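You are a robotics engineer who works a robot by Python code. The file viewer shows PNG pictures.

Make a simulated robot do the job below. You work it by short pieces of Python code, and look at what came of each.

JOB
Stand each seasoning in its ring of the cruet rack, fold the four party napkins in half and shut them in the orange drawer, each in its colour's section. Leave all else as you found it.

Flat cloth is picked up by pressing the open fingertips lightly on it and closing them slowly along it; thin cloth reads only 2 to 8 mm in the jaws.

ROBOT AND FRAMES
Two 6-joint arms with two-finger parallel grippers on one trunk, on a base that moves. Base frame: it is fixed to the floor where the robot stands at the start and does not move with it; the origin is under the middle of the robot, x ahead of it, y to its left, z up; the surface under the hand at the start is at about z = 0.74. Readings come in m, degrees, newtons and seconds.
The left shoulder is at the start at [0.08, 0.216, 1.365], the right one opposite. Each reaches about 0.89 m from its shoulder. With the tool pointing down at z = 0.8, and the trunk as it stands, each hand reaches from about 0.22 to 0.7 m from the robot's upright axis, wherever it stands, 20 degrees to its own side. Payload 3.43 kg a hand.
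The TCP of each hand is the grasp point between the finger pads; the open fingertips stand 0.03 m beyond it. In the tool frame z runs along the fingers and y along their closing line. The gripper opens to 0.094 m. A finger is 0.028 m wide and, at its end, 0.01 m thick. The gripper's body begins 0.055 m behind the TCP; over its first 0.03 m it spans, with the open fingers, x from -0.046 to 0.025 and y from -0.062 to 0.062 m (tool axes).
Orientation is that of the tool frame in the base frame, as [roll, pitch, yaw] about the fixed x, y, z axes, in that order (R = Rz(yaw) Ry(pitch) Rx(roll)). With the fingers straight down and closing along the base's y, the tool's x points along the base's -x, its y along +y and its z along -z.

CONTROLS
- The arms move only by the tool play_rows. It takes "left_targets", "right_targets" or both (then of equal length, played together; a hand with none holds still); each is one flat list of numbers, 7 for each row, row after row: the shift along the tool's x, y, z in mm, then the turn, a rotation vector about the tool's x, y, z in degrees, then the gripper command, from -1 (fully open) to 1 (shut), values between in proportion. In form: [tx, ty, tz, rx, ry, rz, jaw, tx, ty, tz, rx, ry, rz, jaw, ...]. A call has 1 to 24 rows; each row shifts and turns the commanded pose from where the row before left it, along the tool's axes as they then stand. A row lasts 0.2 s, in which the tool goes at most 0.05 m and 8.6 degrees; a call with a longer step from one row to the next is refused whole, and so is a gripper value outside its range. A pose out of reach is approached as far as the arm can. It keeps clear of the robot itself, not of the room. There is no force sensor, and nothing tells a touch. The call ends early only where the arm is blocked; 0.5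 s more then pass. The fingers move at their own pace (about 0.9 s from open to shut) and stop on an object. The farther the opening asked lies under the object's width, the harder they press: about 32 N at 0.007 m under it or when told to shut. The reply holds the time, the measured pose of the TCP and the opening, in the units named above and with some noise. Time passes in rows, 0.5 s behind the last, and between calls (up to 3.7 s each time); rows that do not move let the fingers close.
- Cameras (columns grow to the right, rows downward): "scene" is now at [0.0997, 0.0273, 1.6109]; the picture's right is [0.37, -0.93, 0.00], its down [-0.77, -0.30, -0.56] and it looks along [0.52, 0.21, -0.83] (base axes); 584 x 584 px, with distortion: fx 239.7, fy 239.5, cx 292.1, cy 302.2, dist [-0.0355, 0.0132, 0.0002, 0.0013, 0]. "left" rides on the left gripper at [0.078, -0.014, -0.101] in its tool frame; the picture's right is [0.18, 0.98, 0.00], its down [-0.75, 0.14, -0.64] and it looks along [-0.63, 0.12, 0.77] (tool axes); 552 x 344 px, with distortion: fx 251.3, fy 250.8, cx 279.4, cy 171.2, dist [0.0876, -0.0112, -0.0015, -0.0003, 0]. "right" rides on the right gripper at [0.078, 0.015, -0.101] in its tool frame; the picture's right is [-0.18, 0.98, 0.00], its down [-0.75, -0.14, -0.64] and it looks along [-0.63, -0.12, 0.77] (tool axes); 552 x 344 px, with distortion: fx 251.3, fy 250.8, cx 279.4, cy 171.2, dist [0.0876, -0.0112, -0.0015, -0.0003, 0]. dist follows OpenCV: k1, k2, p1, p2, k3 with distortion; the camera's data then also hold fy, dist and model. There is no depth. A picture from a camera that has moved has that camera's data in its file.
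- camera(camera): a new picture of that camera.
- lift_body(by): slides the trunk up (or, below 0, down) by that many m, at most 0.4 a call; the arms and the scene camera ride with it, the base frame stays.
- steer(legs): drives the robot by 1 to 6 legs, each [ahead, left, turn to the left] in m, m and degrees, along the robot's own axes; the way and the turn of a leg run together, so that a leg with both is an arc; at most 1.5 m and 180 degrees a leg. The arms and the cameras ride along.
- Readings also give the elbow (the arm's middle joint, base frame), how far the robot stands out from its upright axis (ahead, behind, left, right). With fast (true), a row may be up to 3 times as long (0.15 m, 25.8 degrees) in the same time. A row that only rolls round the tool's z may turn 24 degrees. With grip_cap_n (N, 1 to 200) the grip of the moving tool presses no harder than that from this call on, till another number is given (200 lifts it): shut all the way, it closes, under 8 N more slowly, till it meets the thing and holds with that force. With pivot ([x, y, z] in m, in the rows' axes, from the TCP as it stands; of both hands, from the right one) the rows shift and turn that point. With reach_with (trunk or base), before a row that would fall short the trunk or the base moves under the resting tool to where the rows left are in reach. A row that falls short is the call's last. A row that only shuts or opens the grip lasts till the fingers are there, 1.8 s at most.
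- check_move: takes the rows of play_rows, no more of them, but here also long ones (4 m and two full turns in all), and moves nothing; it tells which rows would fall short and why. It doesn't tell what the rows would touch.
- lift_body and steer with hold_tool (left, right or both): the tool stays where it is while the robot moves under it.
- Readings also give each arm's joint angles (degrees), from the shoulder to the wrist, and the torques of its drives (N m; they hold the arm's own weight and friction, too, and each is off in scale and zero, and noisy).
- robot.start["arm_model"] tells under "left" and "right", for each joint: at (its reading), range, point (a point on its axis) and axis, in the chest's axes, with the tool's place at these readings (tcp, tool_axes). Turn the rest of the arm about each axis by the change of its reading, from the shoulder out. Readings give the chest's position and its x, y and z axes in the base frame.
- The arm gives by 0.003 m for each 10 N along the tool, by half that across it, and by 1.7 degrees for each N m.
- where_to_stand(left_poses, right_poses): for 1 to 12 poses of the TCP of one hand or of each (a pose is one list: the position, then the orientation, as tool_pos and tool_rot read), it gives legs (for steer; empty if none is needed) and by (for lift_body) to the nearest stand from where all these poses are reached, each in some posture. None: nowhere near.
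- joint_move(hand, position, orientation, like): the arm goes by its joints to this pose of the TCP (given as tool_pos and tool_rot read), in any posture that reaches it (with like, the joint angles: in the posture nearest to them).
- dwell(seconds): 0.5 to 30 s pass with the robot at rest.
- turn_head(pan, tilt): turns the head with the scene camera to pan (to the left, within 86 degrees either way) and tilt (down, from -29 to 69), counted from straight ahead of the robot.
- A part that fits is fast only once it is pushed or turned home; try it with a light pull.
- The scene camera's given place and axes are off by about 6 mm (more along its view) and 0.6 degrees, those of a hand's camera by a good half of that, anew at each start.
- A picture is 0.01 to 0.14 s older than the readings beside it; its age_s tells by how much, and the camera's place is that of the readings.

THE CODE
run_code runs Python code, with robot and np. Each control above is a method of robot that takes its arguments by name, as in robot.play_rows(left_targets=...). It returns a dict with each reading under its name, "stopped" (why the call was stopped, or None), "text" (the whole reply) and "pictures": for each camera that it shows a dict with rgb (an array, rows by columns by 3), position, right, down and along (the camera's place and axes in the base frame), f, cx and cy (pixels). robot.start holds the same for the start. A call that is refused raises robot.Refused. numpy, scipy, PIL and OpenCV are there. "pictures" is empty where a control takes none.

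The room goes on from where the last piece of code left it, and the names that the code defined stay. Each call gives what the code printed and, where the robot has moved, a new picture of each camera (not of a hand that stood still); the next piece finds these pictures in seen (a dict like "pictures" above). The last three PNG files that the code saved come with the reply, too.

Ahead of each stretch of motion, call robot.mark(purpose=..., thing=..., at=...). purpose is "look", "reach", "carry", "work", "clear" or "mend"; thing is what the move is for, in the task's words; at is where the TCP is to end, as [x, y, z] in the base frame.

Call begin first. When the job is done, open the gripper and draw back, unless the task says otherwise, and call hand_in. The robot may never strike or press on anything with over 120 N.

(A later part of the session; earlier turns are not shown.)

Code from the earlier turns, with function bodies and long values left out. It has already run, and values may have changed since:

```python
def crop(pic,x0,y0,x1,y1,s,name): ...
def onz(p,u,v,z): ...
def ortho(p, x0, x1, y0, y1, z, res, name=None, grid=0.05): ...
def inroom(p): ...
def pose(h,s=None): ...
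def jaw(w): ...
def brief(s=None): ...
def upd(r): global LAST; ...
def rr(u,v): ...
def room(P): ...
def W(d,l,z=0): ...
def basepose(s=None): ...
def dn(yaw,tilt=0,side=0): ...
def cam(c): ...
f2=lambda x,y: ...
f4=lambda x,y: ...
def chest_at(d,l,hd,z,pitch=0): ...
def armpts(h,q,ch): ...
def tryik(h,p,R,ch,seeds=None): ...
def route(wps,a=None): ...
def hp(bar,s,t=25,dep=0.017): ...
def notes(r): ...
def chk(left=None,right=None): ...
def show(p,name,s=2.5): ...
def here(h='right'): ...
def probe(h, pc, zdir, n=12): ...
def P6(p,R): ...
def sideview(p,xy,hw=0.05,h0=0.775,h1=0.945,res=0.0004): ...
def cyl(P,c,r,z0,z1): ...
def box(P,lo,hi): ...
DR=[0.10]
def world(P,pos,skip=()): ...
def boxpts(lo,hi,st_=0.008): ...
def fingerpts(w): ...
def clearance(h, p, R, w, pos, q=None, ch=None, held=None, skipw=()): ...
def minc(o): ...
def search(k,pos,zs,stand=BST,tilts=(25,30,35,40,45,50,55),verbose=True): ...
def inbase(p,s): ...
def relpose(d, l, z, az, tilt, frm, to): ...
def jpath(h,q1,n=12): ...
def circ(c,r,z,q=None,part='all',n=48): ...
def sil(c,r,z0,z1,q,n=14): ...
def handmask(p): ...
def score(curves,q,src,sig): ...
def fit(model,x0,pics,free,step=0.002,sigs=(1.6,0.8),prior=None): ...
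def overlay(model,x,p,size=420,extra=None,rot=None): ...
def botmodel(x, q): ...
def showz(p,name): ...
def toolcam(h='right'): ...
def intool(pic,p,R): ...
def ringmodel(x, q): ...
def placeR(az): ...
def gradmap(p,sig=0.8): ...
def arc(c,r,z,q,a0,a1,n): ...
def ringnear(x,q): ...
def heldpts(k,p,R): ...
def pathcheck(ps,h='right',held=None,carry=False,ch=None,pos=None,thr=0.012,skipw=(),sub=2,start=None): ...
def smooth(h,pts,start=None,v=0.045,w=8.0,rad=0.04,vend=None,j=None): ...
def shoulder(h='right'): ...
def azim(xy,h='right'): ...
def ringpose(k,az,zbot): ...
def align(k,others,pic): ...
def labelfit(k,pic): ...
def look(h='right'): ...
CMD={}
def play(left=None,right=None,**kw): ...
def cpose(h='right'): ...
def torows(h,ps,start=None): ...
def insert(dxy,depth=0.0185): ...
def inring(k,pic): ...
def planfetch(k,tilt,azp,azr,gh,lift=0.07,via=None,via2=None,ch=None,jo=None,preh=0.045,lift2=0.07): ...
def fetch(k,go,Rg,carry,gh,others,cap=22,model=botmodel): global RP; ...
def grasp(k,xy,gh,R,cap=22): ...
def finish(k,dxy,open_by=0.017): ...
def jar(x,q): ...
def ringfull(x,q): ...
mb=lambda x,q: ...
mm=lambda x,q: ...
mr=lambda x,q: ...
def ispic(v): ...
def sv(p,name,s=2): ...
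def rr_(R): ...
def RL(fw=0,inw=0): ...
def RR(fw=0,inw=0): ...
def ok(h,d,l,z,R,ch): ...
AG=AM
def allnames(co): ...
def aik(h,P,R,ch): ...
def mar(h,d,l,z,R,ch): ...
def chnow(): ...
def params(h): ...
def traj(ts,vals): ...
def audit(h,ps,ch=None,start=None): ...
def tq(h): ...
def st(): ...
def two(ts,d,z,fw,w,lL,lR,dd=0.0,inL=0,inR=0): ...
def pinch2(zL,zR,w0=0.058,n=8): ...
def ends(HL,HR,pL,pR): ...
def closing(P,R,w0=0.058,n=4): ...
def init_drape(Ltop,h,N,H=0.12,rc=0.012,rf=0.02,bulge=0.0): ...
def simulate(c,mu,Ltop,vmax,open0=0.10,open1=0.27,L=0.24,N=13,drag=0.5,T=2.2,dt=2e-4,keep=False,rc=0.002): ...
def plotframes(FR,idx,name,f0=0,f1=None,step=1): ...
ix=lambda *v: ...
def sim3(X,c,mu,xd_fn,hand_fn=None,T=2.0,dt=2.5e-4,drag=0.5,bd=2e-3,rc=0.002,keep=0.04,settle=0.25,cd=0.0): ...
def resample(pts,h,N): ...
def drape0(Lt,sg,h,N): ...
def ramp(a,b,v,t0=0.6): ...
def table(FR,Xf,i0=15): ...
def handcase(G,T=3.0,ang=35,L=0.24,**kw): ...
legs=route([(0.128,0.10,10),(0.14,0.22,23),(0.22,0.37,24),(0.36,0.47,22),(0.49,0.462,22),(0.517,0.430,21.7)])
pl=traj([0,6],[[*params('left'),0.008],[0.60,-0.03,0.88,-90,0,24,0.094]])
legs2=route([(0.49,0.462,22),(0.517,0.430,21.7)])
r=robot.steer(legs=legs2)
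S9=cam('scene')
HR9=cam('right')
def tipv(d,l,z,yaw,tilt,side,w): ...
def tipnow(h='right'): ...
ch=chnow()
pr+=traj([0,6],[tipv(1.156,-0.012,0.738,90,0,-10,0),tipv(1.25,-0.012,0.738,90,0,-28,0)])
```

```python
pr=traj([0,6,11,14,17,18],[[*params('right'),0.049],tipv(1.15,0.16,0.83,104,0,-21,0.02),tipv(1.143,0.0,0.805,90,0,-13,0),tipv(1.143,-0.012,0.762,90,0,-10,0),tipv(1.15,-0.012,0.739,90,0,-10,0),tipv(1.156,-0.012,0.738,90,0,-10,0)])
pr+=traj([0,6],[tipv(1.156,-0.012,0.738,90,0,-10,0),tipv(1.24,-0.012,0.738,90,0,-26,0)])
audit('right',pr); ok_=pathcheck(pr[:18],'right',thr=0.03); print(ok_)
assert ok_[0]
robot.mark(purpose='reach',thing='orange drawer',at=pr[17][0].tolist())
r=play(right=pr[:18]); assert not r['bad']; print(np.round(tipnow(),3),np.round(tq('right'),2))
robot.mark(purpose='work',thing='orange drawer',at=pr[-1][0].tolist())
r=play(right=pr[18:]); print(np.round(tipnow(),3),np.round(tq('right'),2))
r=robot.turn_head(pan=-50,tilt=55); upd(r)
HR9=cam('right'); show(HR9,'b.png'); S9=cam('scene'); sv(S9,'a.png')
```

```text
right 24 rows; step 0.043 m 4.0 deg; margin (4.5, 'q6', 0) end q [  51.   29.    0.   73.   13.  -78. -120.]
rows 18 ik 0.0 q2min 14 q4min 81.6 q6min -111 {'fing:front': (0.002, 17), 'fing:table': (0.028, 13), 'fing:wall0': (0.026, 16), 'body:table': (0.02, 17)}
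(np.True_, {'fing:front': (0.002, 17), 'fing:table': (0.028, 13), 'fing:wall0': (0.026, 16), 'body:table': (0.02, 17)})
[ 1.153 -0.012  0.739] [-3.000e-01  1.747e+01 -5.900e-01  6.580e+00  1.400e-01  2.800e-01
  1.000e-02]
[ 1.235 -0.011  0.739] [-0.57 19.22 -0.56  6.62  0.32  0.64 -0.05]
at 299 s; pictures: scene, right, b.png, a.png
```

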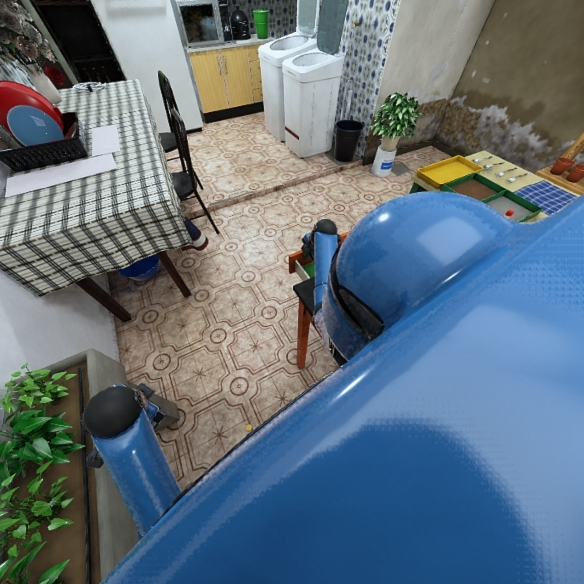

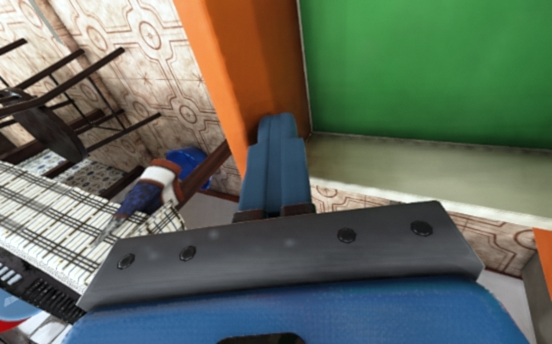

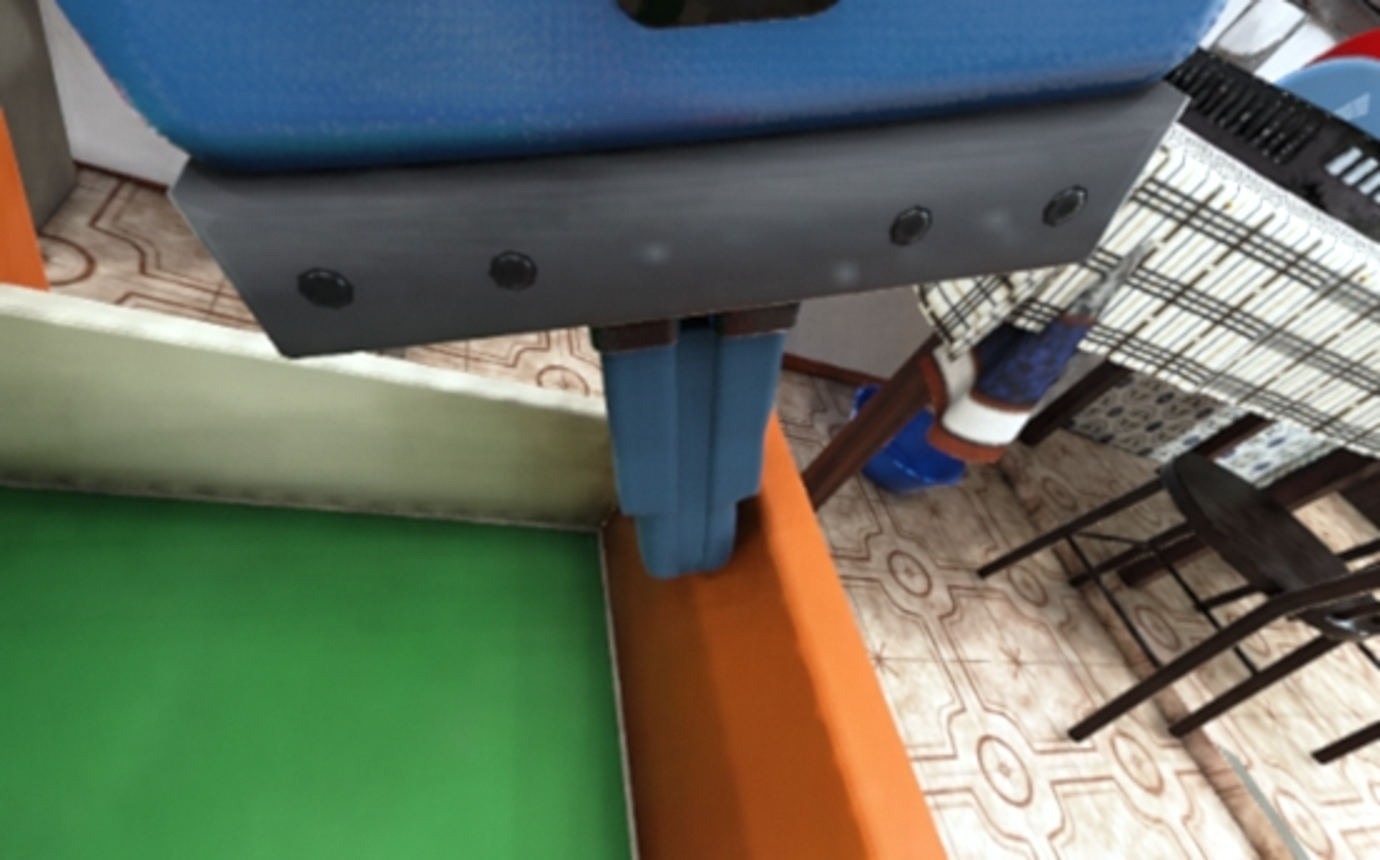

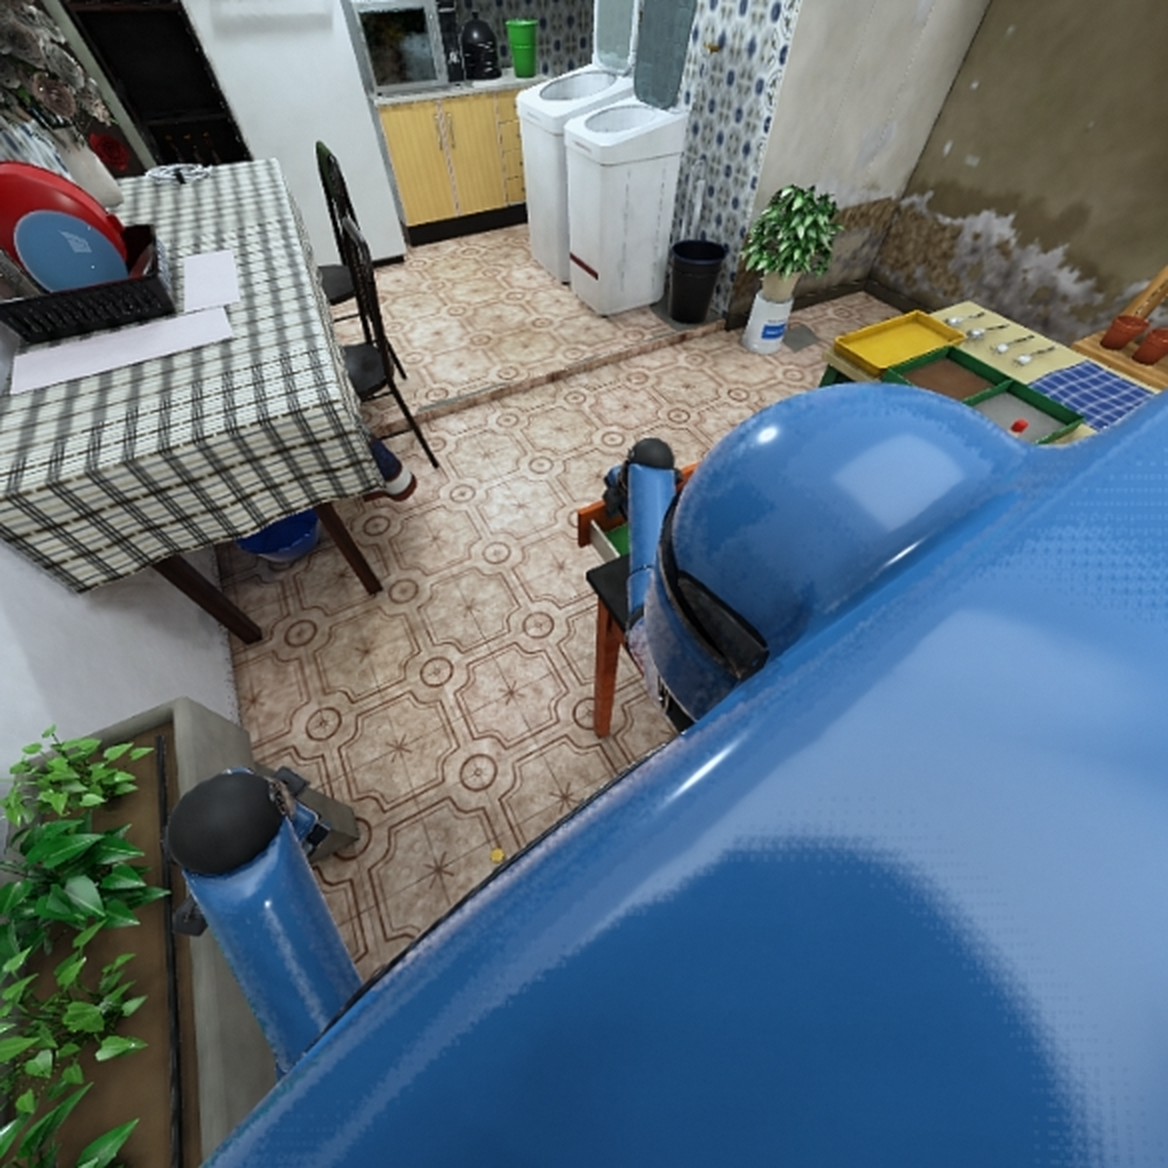

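```python
prev=(1.24,26)
for d,t in ((1.285,35),(1.31,40),(1.33,44)):
    pr=traj([0,3],[tipv(prev[0],-0.012,0.738,90,0,-prev[1],0),tipv(d,-0.012,0.738,90,0,-t,0)]); prev=(d,t)
    robot.mark(purpose='work',thing='orange drawer',at=pr[-1][0].tolist())
    r=play(right=pr); tp=tipnow(); print(d,np.round(tp,4),np.round(tq('right'),2))
    if d-tp[0]>0.009 or r['bad']: break
HR9=cam('right'); show(HR9,'b.png'); S9=cam('scene'); crop(S9,250,180,410,320,6,'a.png')
```

```text
1.285 [ 1.2831 -0.011   0.7404] [-0.23 18.81 -0.56  6.56  0.46  0.82 -0.05]
1.31 [ 1.3047 -0.0115  0.7375] [-1.66 19.94 -0.58  6.44  0.52  0.87 -0.04]
1.33 [ 1.3246 -0.013   0.7378] [-0.92 20.25 -0.51  6.97  0.37  0.81  0.03]
at 303 s; pictures: scene, right, b.png, a.png
```

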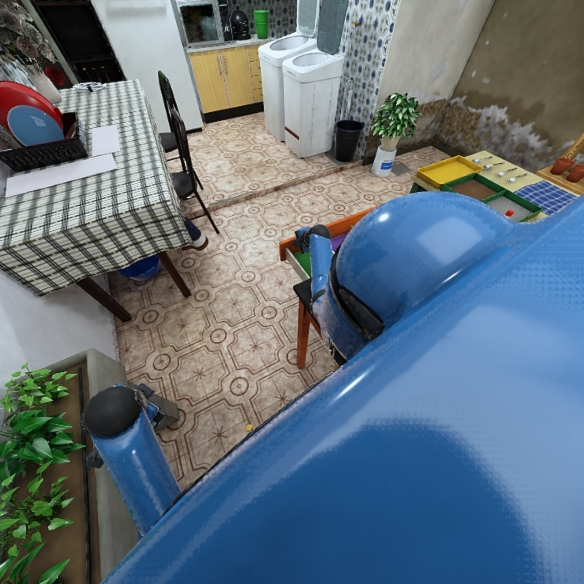

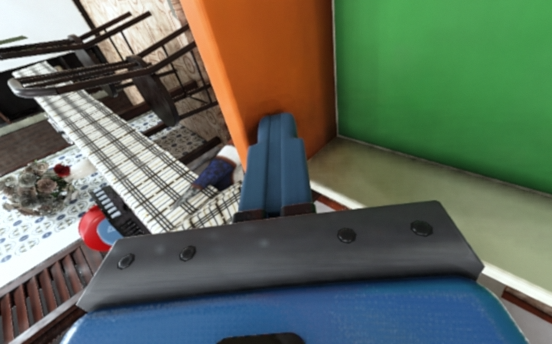

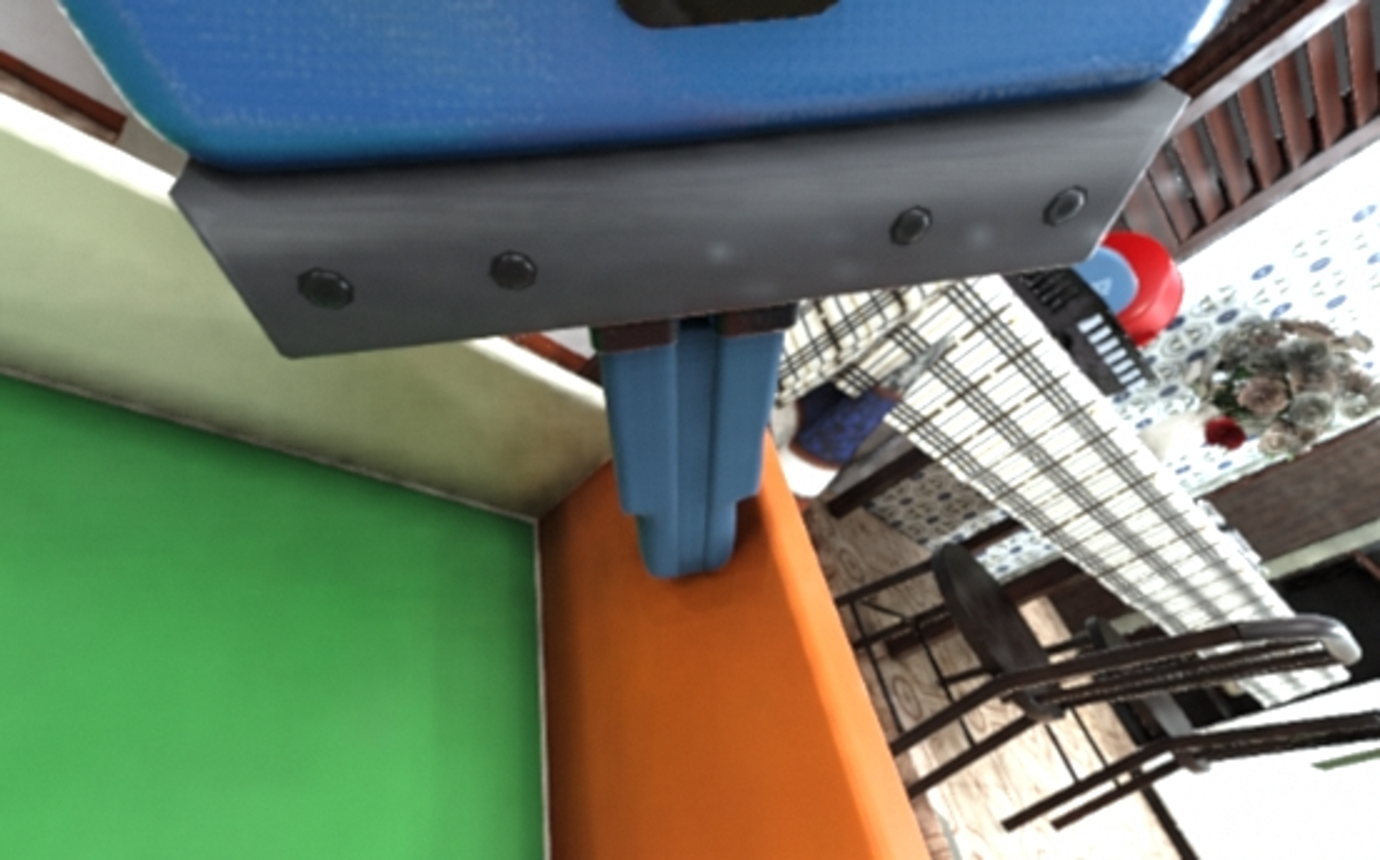

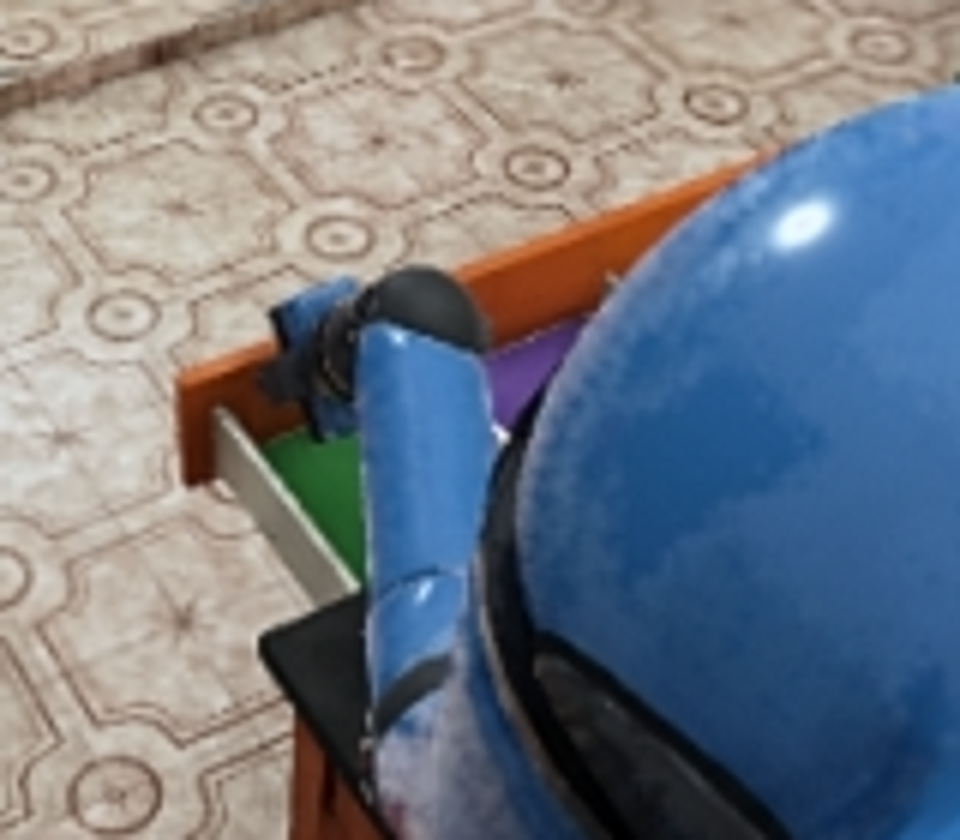

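```python
DR[0]=0.263
pr=traj([0,2,5,9],[tipv(1.33,-0.012,0.738,90,0,-44,0),tipv(1.305,-0.014,0.748,90,0,-39,0.0),tipv(1.225,-0.04,0.79,82,0,-22,0.02),tipv(1.125,-0.085,0.815,68,0,-6,0.045)])
audit('right',pr); ok_=pathcheck(pr,'right',thr=0.03); print(ok_); assert ok_[0]
robot.mark(purpose='reach',thing='green napkin',at=W(0.73,-0.11,0.82).tolist())
r=play(right=pr); print(np.round(tipnow(),3))
HR9=cam('right'); show(HR9,'b.png'); show(cam('left'),'a.png')
```

```text
right 9 rows; step 0.033 m 7.1 deg; margin (4.8, 'q6', 8) end q [  59.   34.    0.   84.    2. -110. -105.]
rows 9 ik 0.0 q2min 32 q4min 59.4 q6min -110 {'fing:front': (0.001, 0), 'fing:wall0': (0.026, 0), 'fing:table': (0.021, 8)}
(np.True_, {'fing:front': (0.001, 0), 'fing:wall0': (0.026, 0), 'fing:table': (0.021, 8)})
[ 1.123 -0.086  0.817]
at 306 s; pictures: scene, right, b.png, a.png
```

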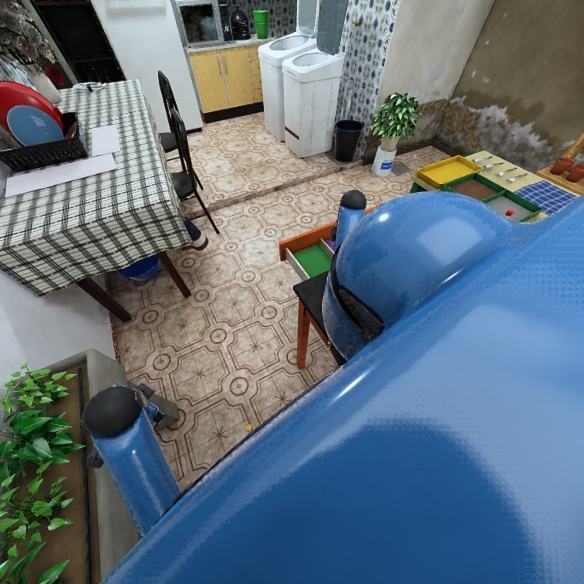

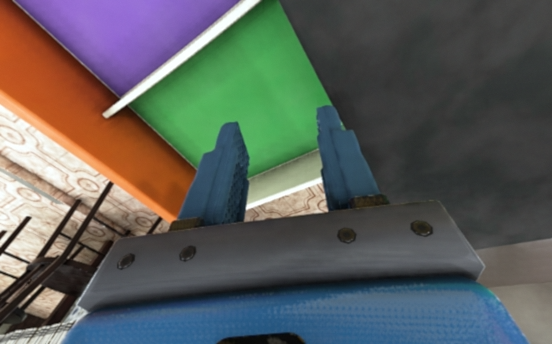

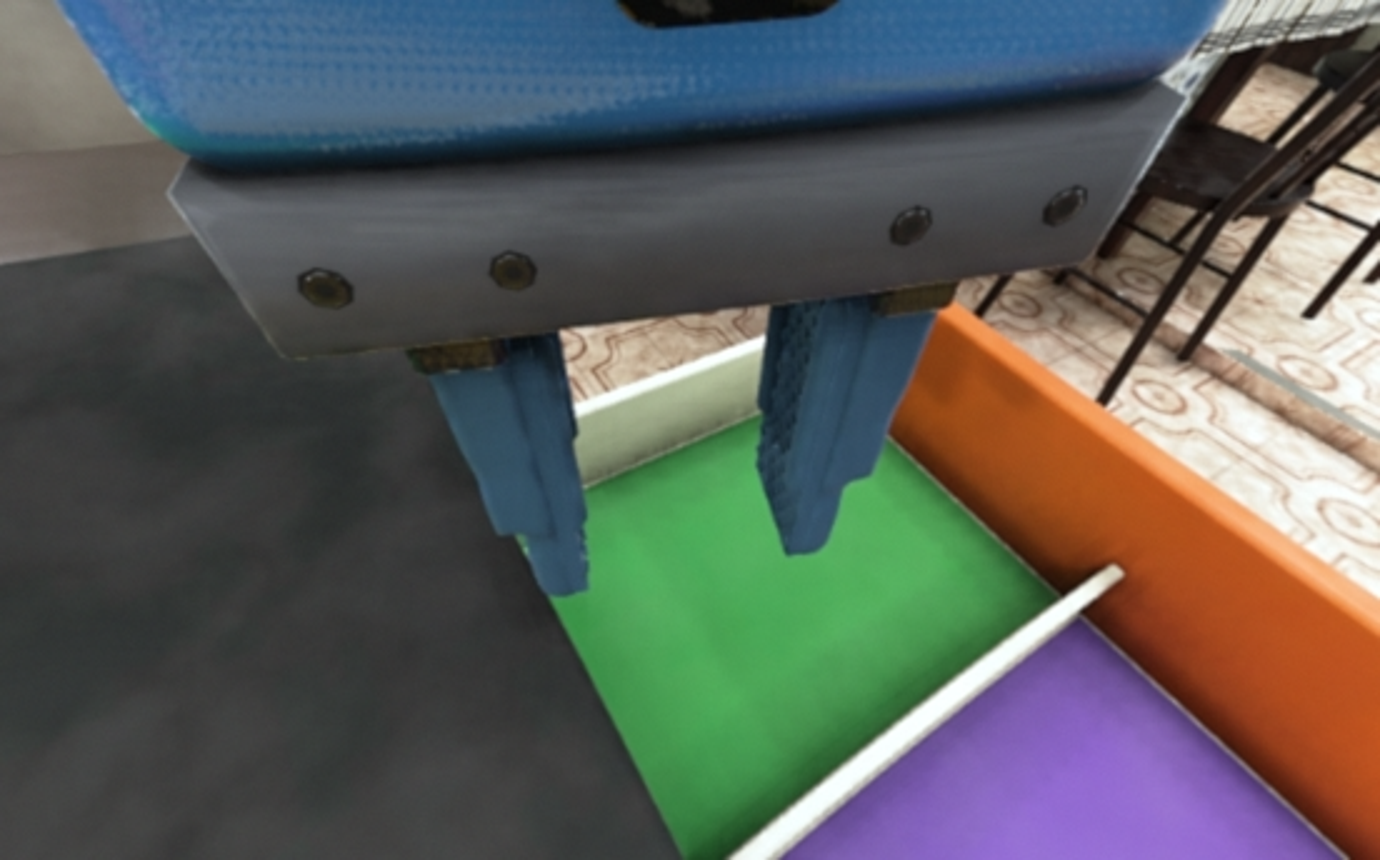

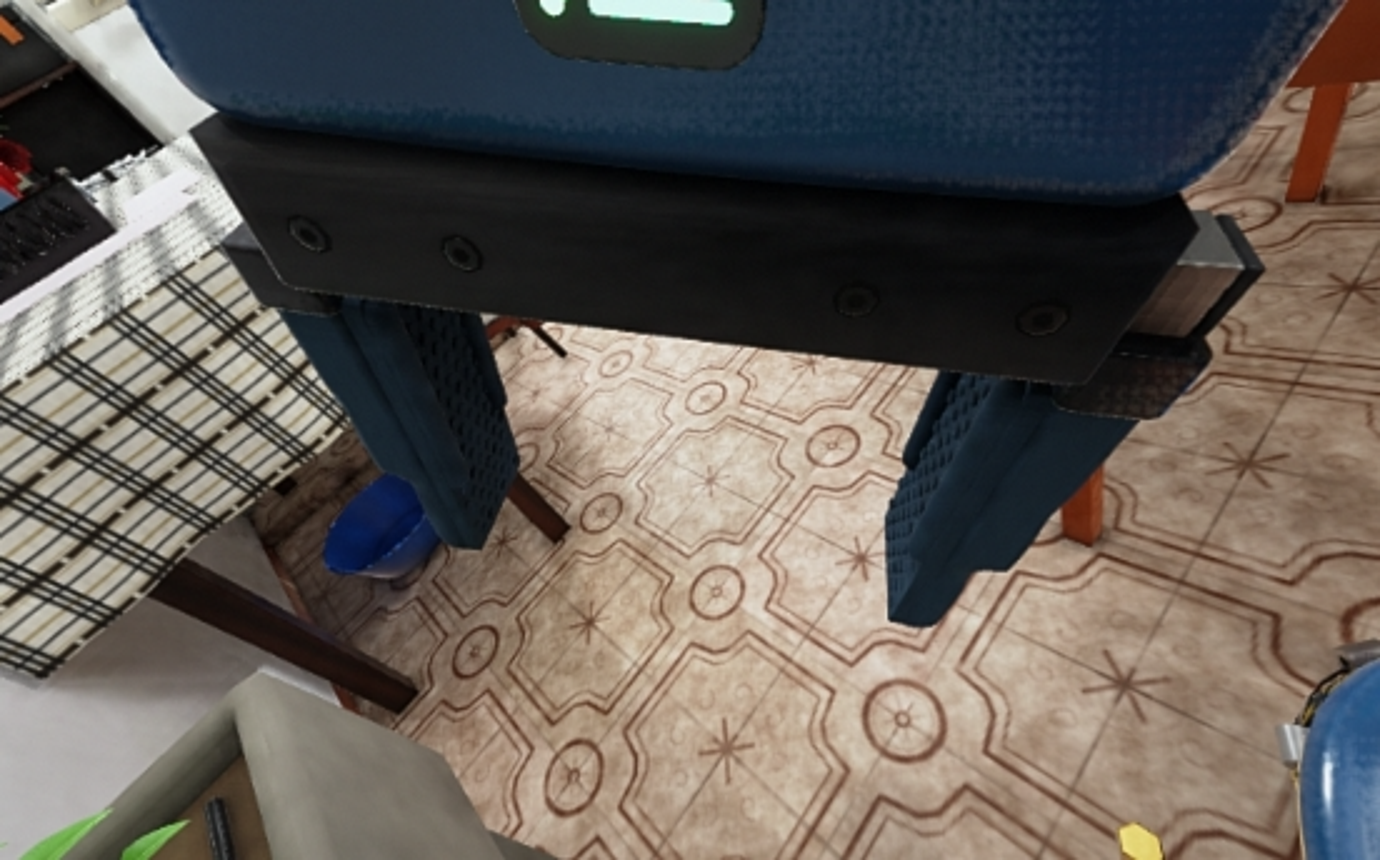

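```python
for nm,u,z in [('front/floor',(1080,617),0.671),('front/floor',(1345,858),0.671),('front/floor',(893,437),0.671),('divider end',(1120,569),0.712),('edge on floor',(682,858),0.671),('edge',(682,858),0.79),('edge',(520,540),0.79),('wall/floor',(590,487),0.671),('divider',(750,858),0.712)]:
    print(nm,np.round(room(onz(HR9,*rr(*u),z)),3))
print(np.round(room(HR9['position']),3))
```

```text
front/floor [ 1.332 -0.152  0.671]
front/floor [ 1.332 -0.26   0.671]
front/floor [ 1.335 -0.024  0.671]
divider end [ 1.33  -0.147  0.712]
edge on floor [ 1.112 -0.132  0.671]
edge [ 1.093 -0.139  0.79 ]
edge [ 1.093 -0.054  0.79 ]
wall/floor [1.158 0.03  0.671]
divider [ 1.124 -0.146  0.712]
[ 1.067 -0.148  0.949]
at 306 s; pictures: none, as the robot has not moved
```

```python
r=robot.lift_body(by=0.055); upd(r); CMD.clear(); notes(r)
ch=chnow(); print(np.round(room(ch[0]+ch[1]@AG['right']['S']),3), np.round(tipnow(),3))
for z in (0.818,0.85):
    print(z,mar('right',0.73,-0.11,z,dn(0,0,2),ch),mar('right',0.57,-0.10,z,dn(0,0,2),ch))
pr=traj([0,6,12],[[*params('right'),0.045],tipv(0.93,-0.11,0.845,34,0,-6,0.05),[0.735,-0.116,0.848,0,0,0,0.05]])
audit('right',pr); ok_=pathcheck(pr,'right',thr=0.03); print(ok_); assert ok_[0]
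r=play(right=pr); print(np.round(tipnow(),3))
HR9=cam('right'); show(HR9,'b.png'); ortho(inroom(HR9),0.6,0.9,-0.3,0.1,0.792,0.0004,'c.png',0.02);
```

```text
[0.686 0.245 1.285] [ 1.122 -0.083  0.871]
0.818 (np.float64(-1.3324878395359292), 6) (np.float64(-21.50701964223032), 1)
0.85 (np.float64(-7.063450272403458), 6) (np.float64(-21.648173628429902), 1)
right 12 rows; step 0.033 m 5.9 deg; margin (-4.8, 'q6', 11) end q [ 103.    7.    0.  114.    1. -120.  -81.]
rows 12 ik 13.5 q2min 4 q4min 87.8 q6min -115 {'fing:table': (0.027, 11)}
(np.False_, {'fing:table': (0.027, 11)})
Traceback (most recent call last):
  File "code152", line 6, in <module>
    audit('right',pr); ok_=pathcheck(pr,'right',thr=0.03); print(ok_); assert ok_[0]
                                                                              ~~~^^^
AssertionError
at 307 s; pictures: scene, right, left
```

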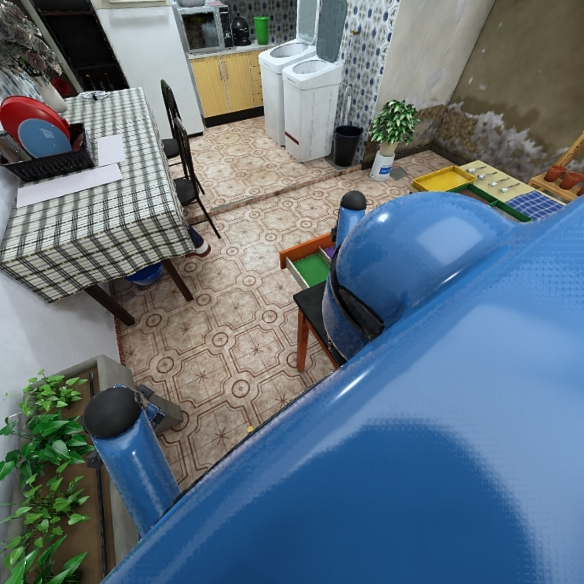

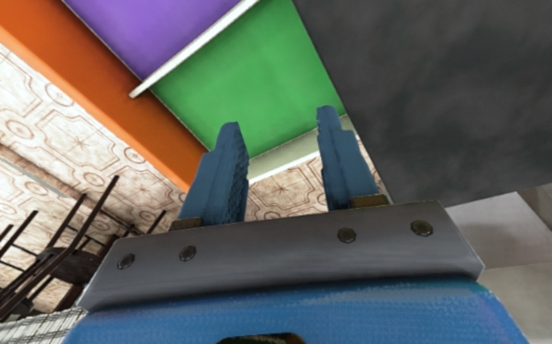

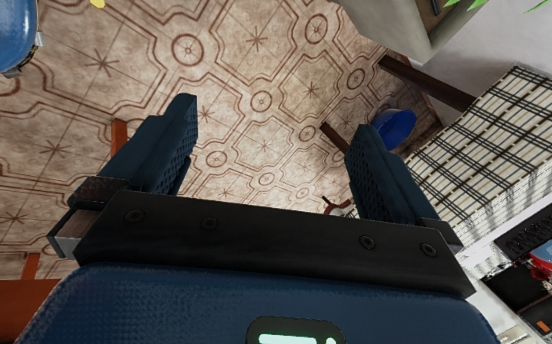

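```python
r=robot.lift_body(by=0.05,hold_tool='right'); upd(r); CMD.clear(); notes(r)
ch=chnow(); print(np.round(room(ch[0]+ch[1]@AG['right']['S']),3), np.round(tipnow(),3))
for z in (0.818,0.845):
    print(z,aik('right',W(0.73,-0.11,z),dn(0,0,2),ch))
pr=traj([0,6,12],[[*params('right'),0.045],tipv(0.93,-0.11,0.845,34,0,-6,0.05),[0.735,-0.116,0.846,0,0,0,0.05]])
audit('right',pr); ok_=pathcheck(pr,'right',thr=0.03); print(ok_); assert ok_[0]
r=play(right=pr); print(np.round(tipnow(),3))
HR9=cam('right'); show(HR9,'b.png'); ortho(inroom(HR9),0.6,0.9,-0.3,0.1,0.792,0.0004,'c.png',0.02);
```

```text
[0.689 0.244 1.335] [ 1.122 -0.084  0.871]
0.818 (array([ 103.85957339,    2.94335369,    0.        ,  103.77905872,
          1.55590955, -107.43120362,  -82.05408329]), array([  3.14042661,  14.44335369,  99.        ,  43.22094128,
       162.44409045,   7.56879638,  89.94591671]))
0.845 (array([ 103.94887658,    3.77088305,    0.        ,  107.7520316 ,
          1.60249595, -112.23206906,  -82.00314381]), array([  3.05112342,  15.27088305,  99.        ,  39.2479684 ,
       162.39750405,   2.76793094,  89.99685619]))
right 12 rows; step 0.033 m 5.9 deg; margin (3.8, 'q1', 11) end q [ 103.    4.    0.  108.    1. -110.  -81.]
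rows 12 ik 0.0 q2min 4 q4min 82.9 q6min -110 {'fing:table': (0.025, 11)}
(np.True_, {'fing:table': (0.025, 11)})
[ 0.734 -0.118  0.814]
at 312 s; pictures: scene, right, left, b.png, c.png
```

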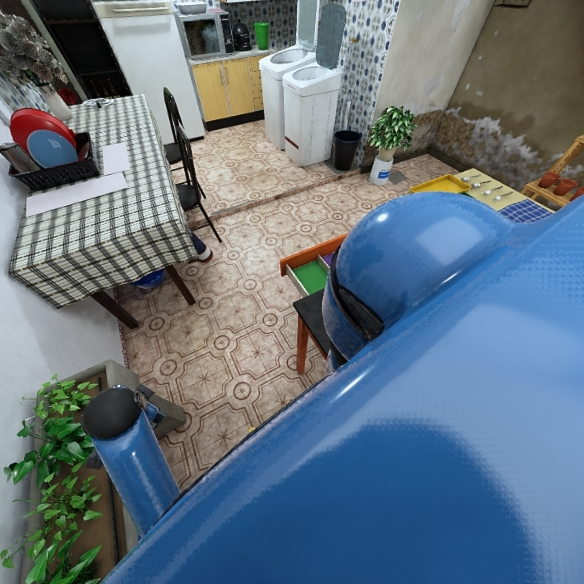

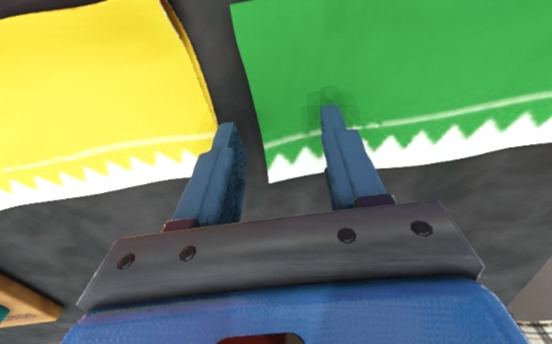

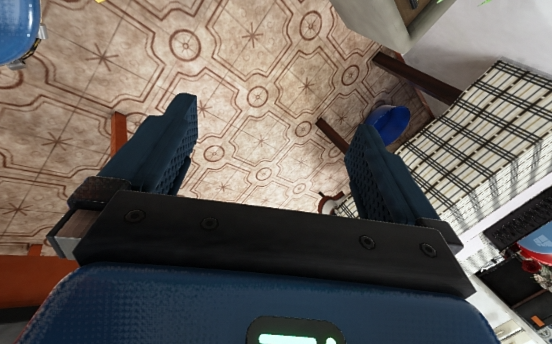

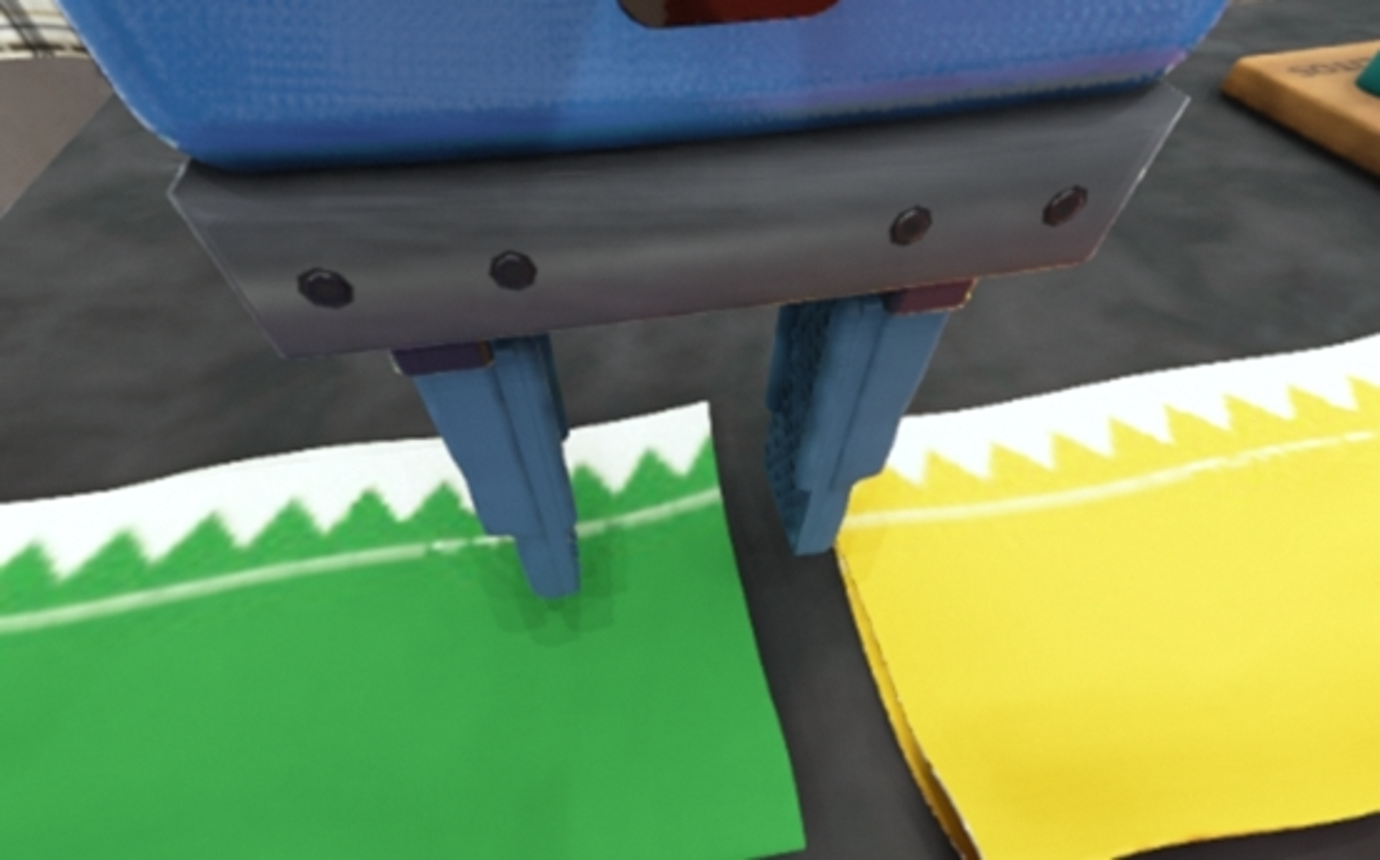

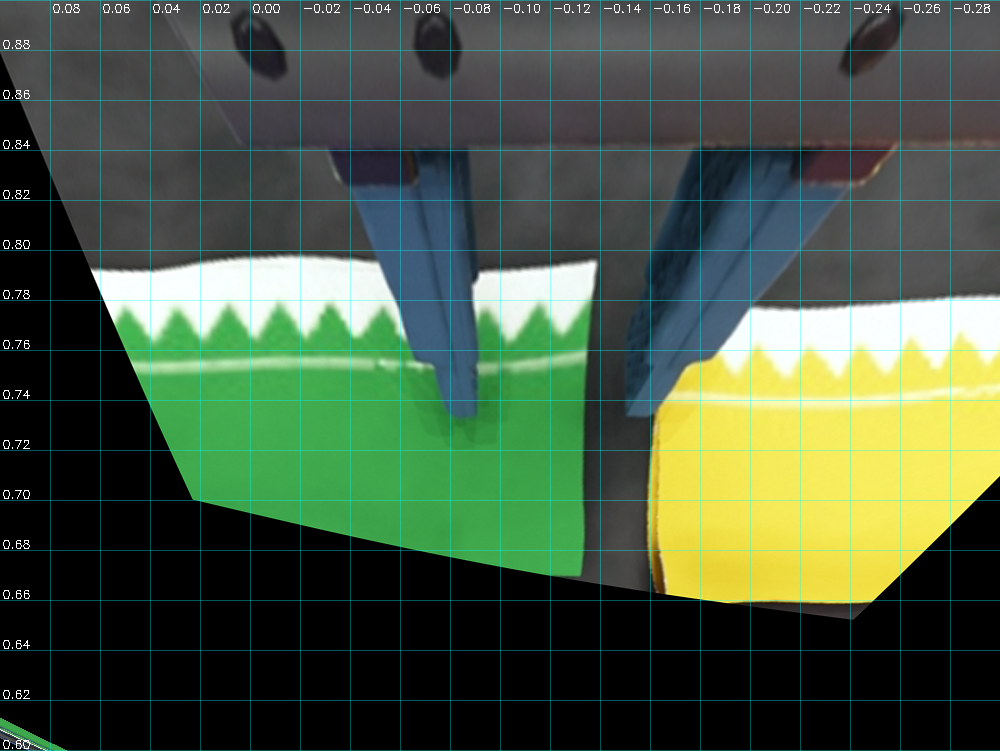

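```python
def scoop(d,ledge,sg,yaw,side,w0=0.05,gap=0.004,zt=0.7875,n=10):
    """sg=+1: the strip lies toward +l from its end. returns descent rows and closing rows"""
    lc=ledge-sg*gap+sg*w0/2
    a=traj([0,3,4],[[*params('right'),w0],tipv(d,lc,zt+0.004,yaw,0,side,w0),tipv(d,lc,zt,yaw,0,side,w0)])
    b=[]
    for i in range(1,n+1):
        w=w0*(1-i/n); v=tipv(d,lc+sg*(w0-max(w,0.004))/2,zt,yaw,0,side,w); b.append((W(*v[:3]),dn(*v[3:6]),float(jaw(w))))
    return a,b+[b[-1]]*2
a_,b_=scoop(0.732,-0.1335,1,0,2)
audit('right',a_+b_)
robot.mark(purpose='reach',thing='green napkin',at=b_[-1][0].tolist())
r=play(right=a_); print(np.round(tipnow(),4),st(),np.degrees(np.arcsin(pose('right')[1][2,1])))
show(cam('right'),'a.png')
r=play(right=b_); print(np.round(tipnow(),4),st())
show(cam('right'),'b.png')
```

```text
right 16 rows; step 0.010 m 1.0 deg; margin (3.4, 'q1', 3) end q [ 103.   -0.    0.  107.    2. -108.  -81.]
[ 0.7323 -0.1146  0.7904] l z 0.9885 w 0.0936 tq [8.52 5.66 0.53] | r z 0.8204 w 0.0490 tq [ 6.01  2.92 -0.29] 1.2999980196474348
[ 0.7318 -0.0955  0.7909] l z 0.9895 w 0.0936 tq [8.75 5.82 0.47] | r z 0.8209 w 0.0109 tq [ 2.37  2.21 -1.09]
at 315 s; pictures: scene, right, a.png, b.png
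```

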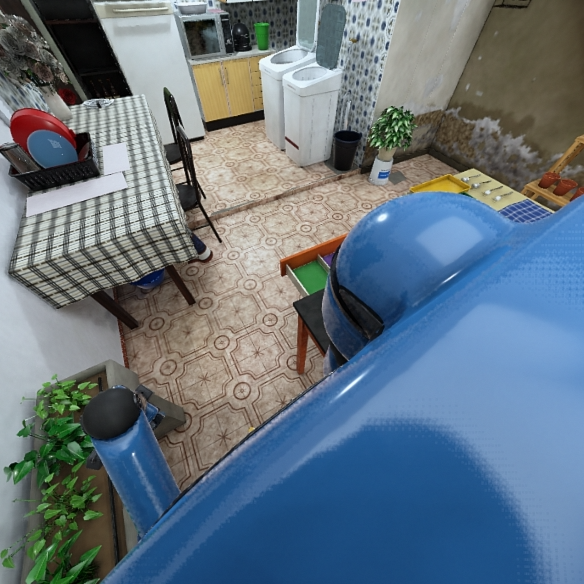

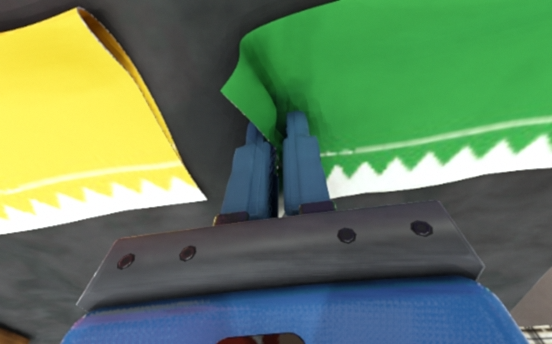

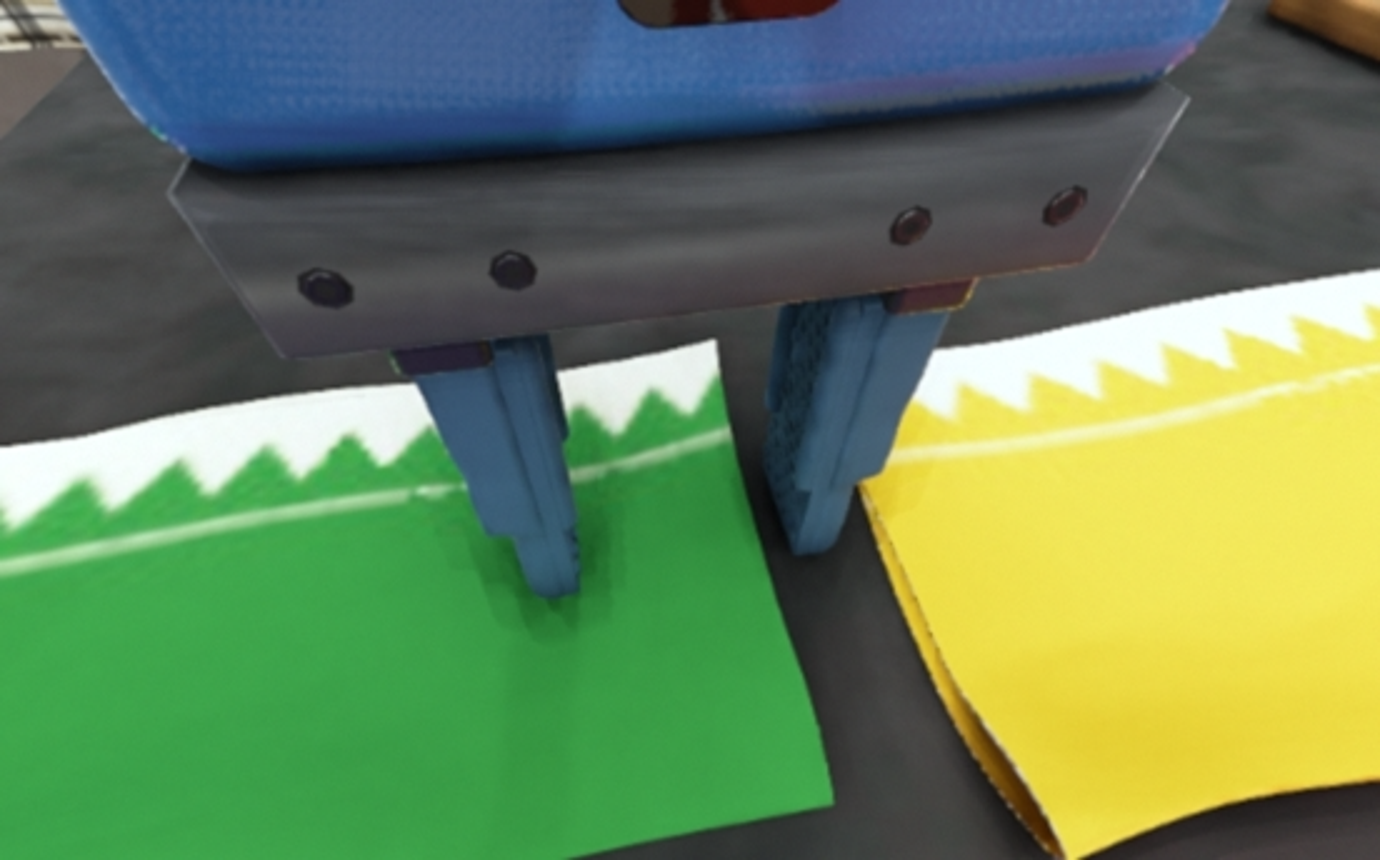

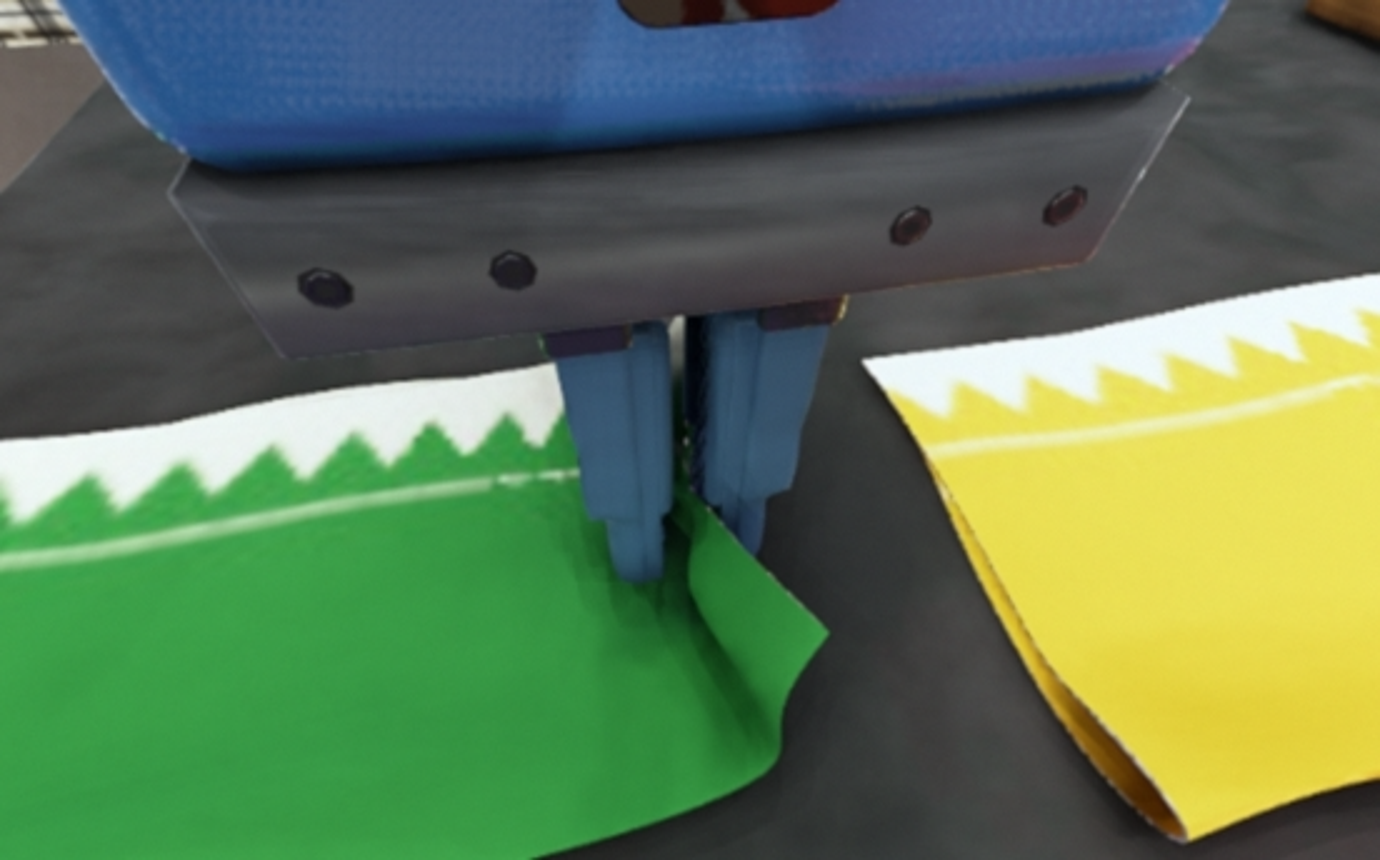

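```python
robot.mark(purpose='carry',thing='green napkin',at=W(0.745,-0.12,0.88).tolist())
pr=traj([0,2,6],[[*params('right'),0],tipv(0.733,-0.092,0.798,0,0,0,0),tipv(0.745,-0.12,0.865,4,0,-18,0)])
audit('right',pr)
r=play(right=pr); print(np.round(tipnow(),4),st())
show(cam('right'),'b.png')
```

```text
right 6 rows; step 0.024 m 6.6 deg; margin (4.0, 'q1', 0) end q [ 100.   -5.    0.  124.   -1. -100.  -83.]
[ 0.7444 -0.1216  0.8635] l z 0.9894 w 0.0936 tq [8.88 6.08 0.46] | r z 0.8920 w 0.0105 tq [6.67 6.18 0.59]
at 318 s; pictures: scene, right, b.png
```

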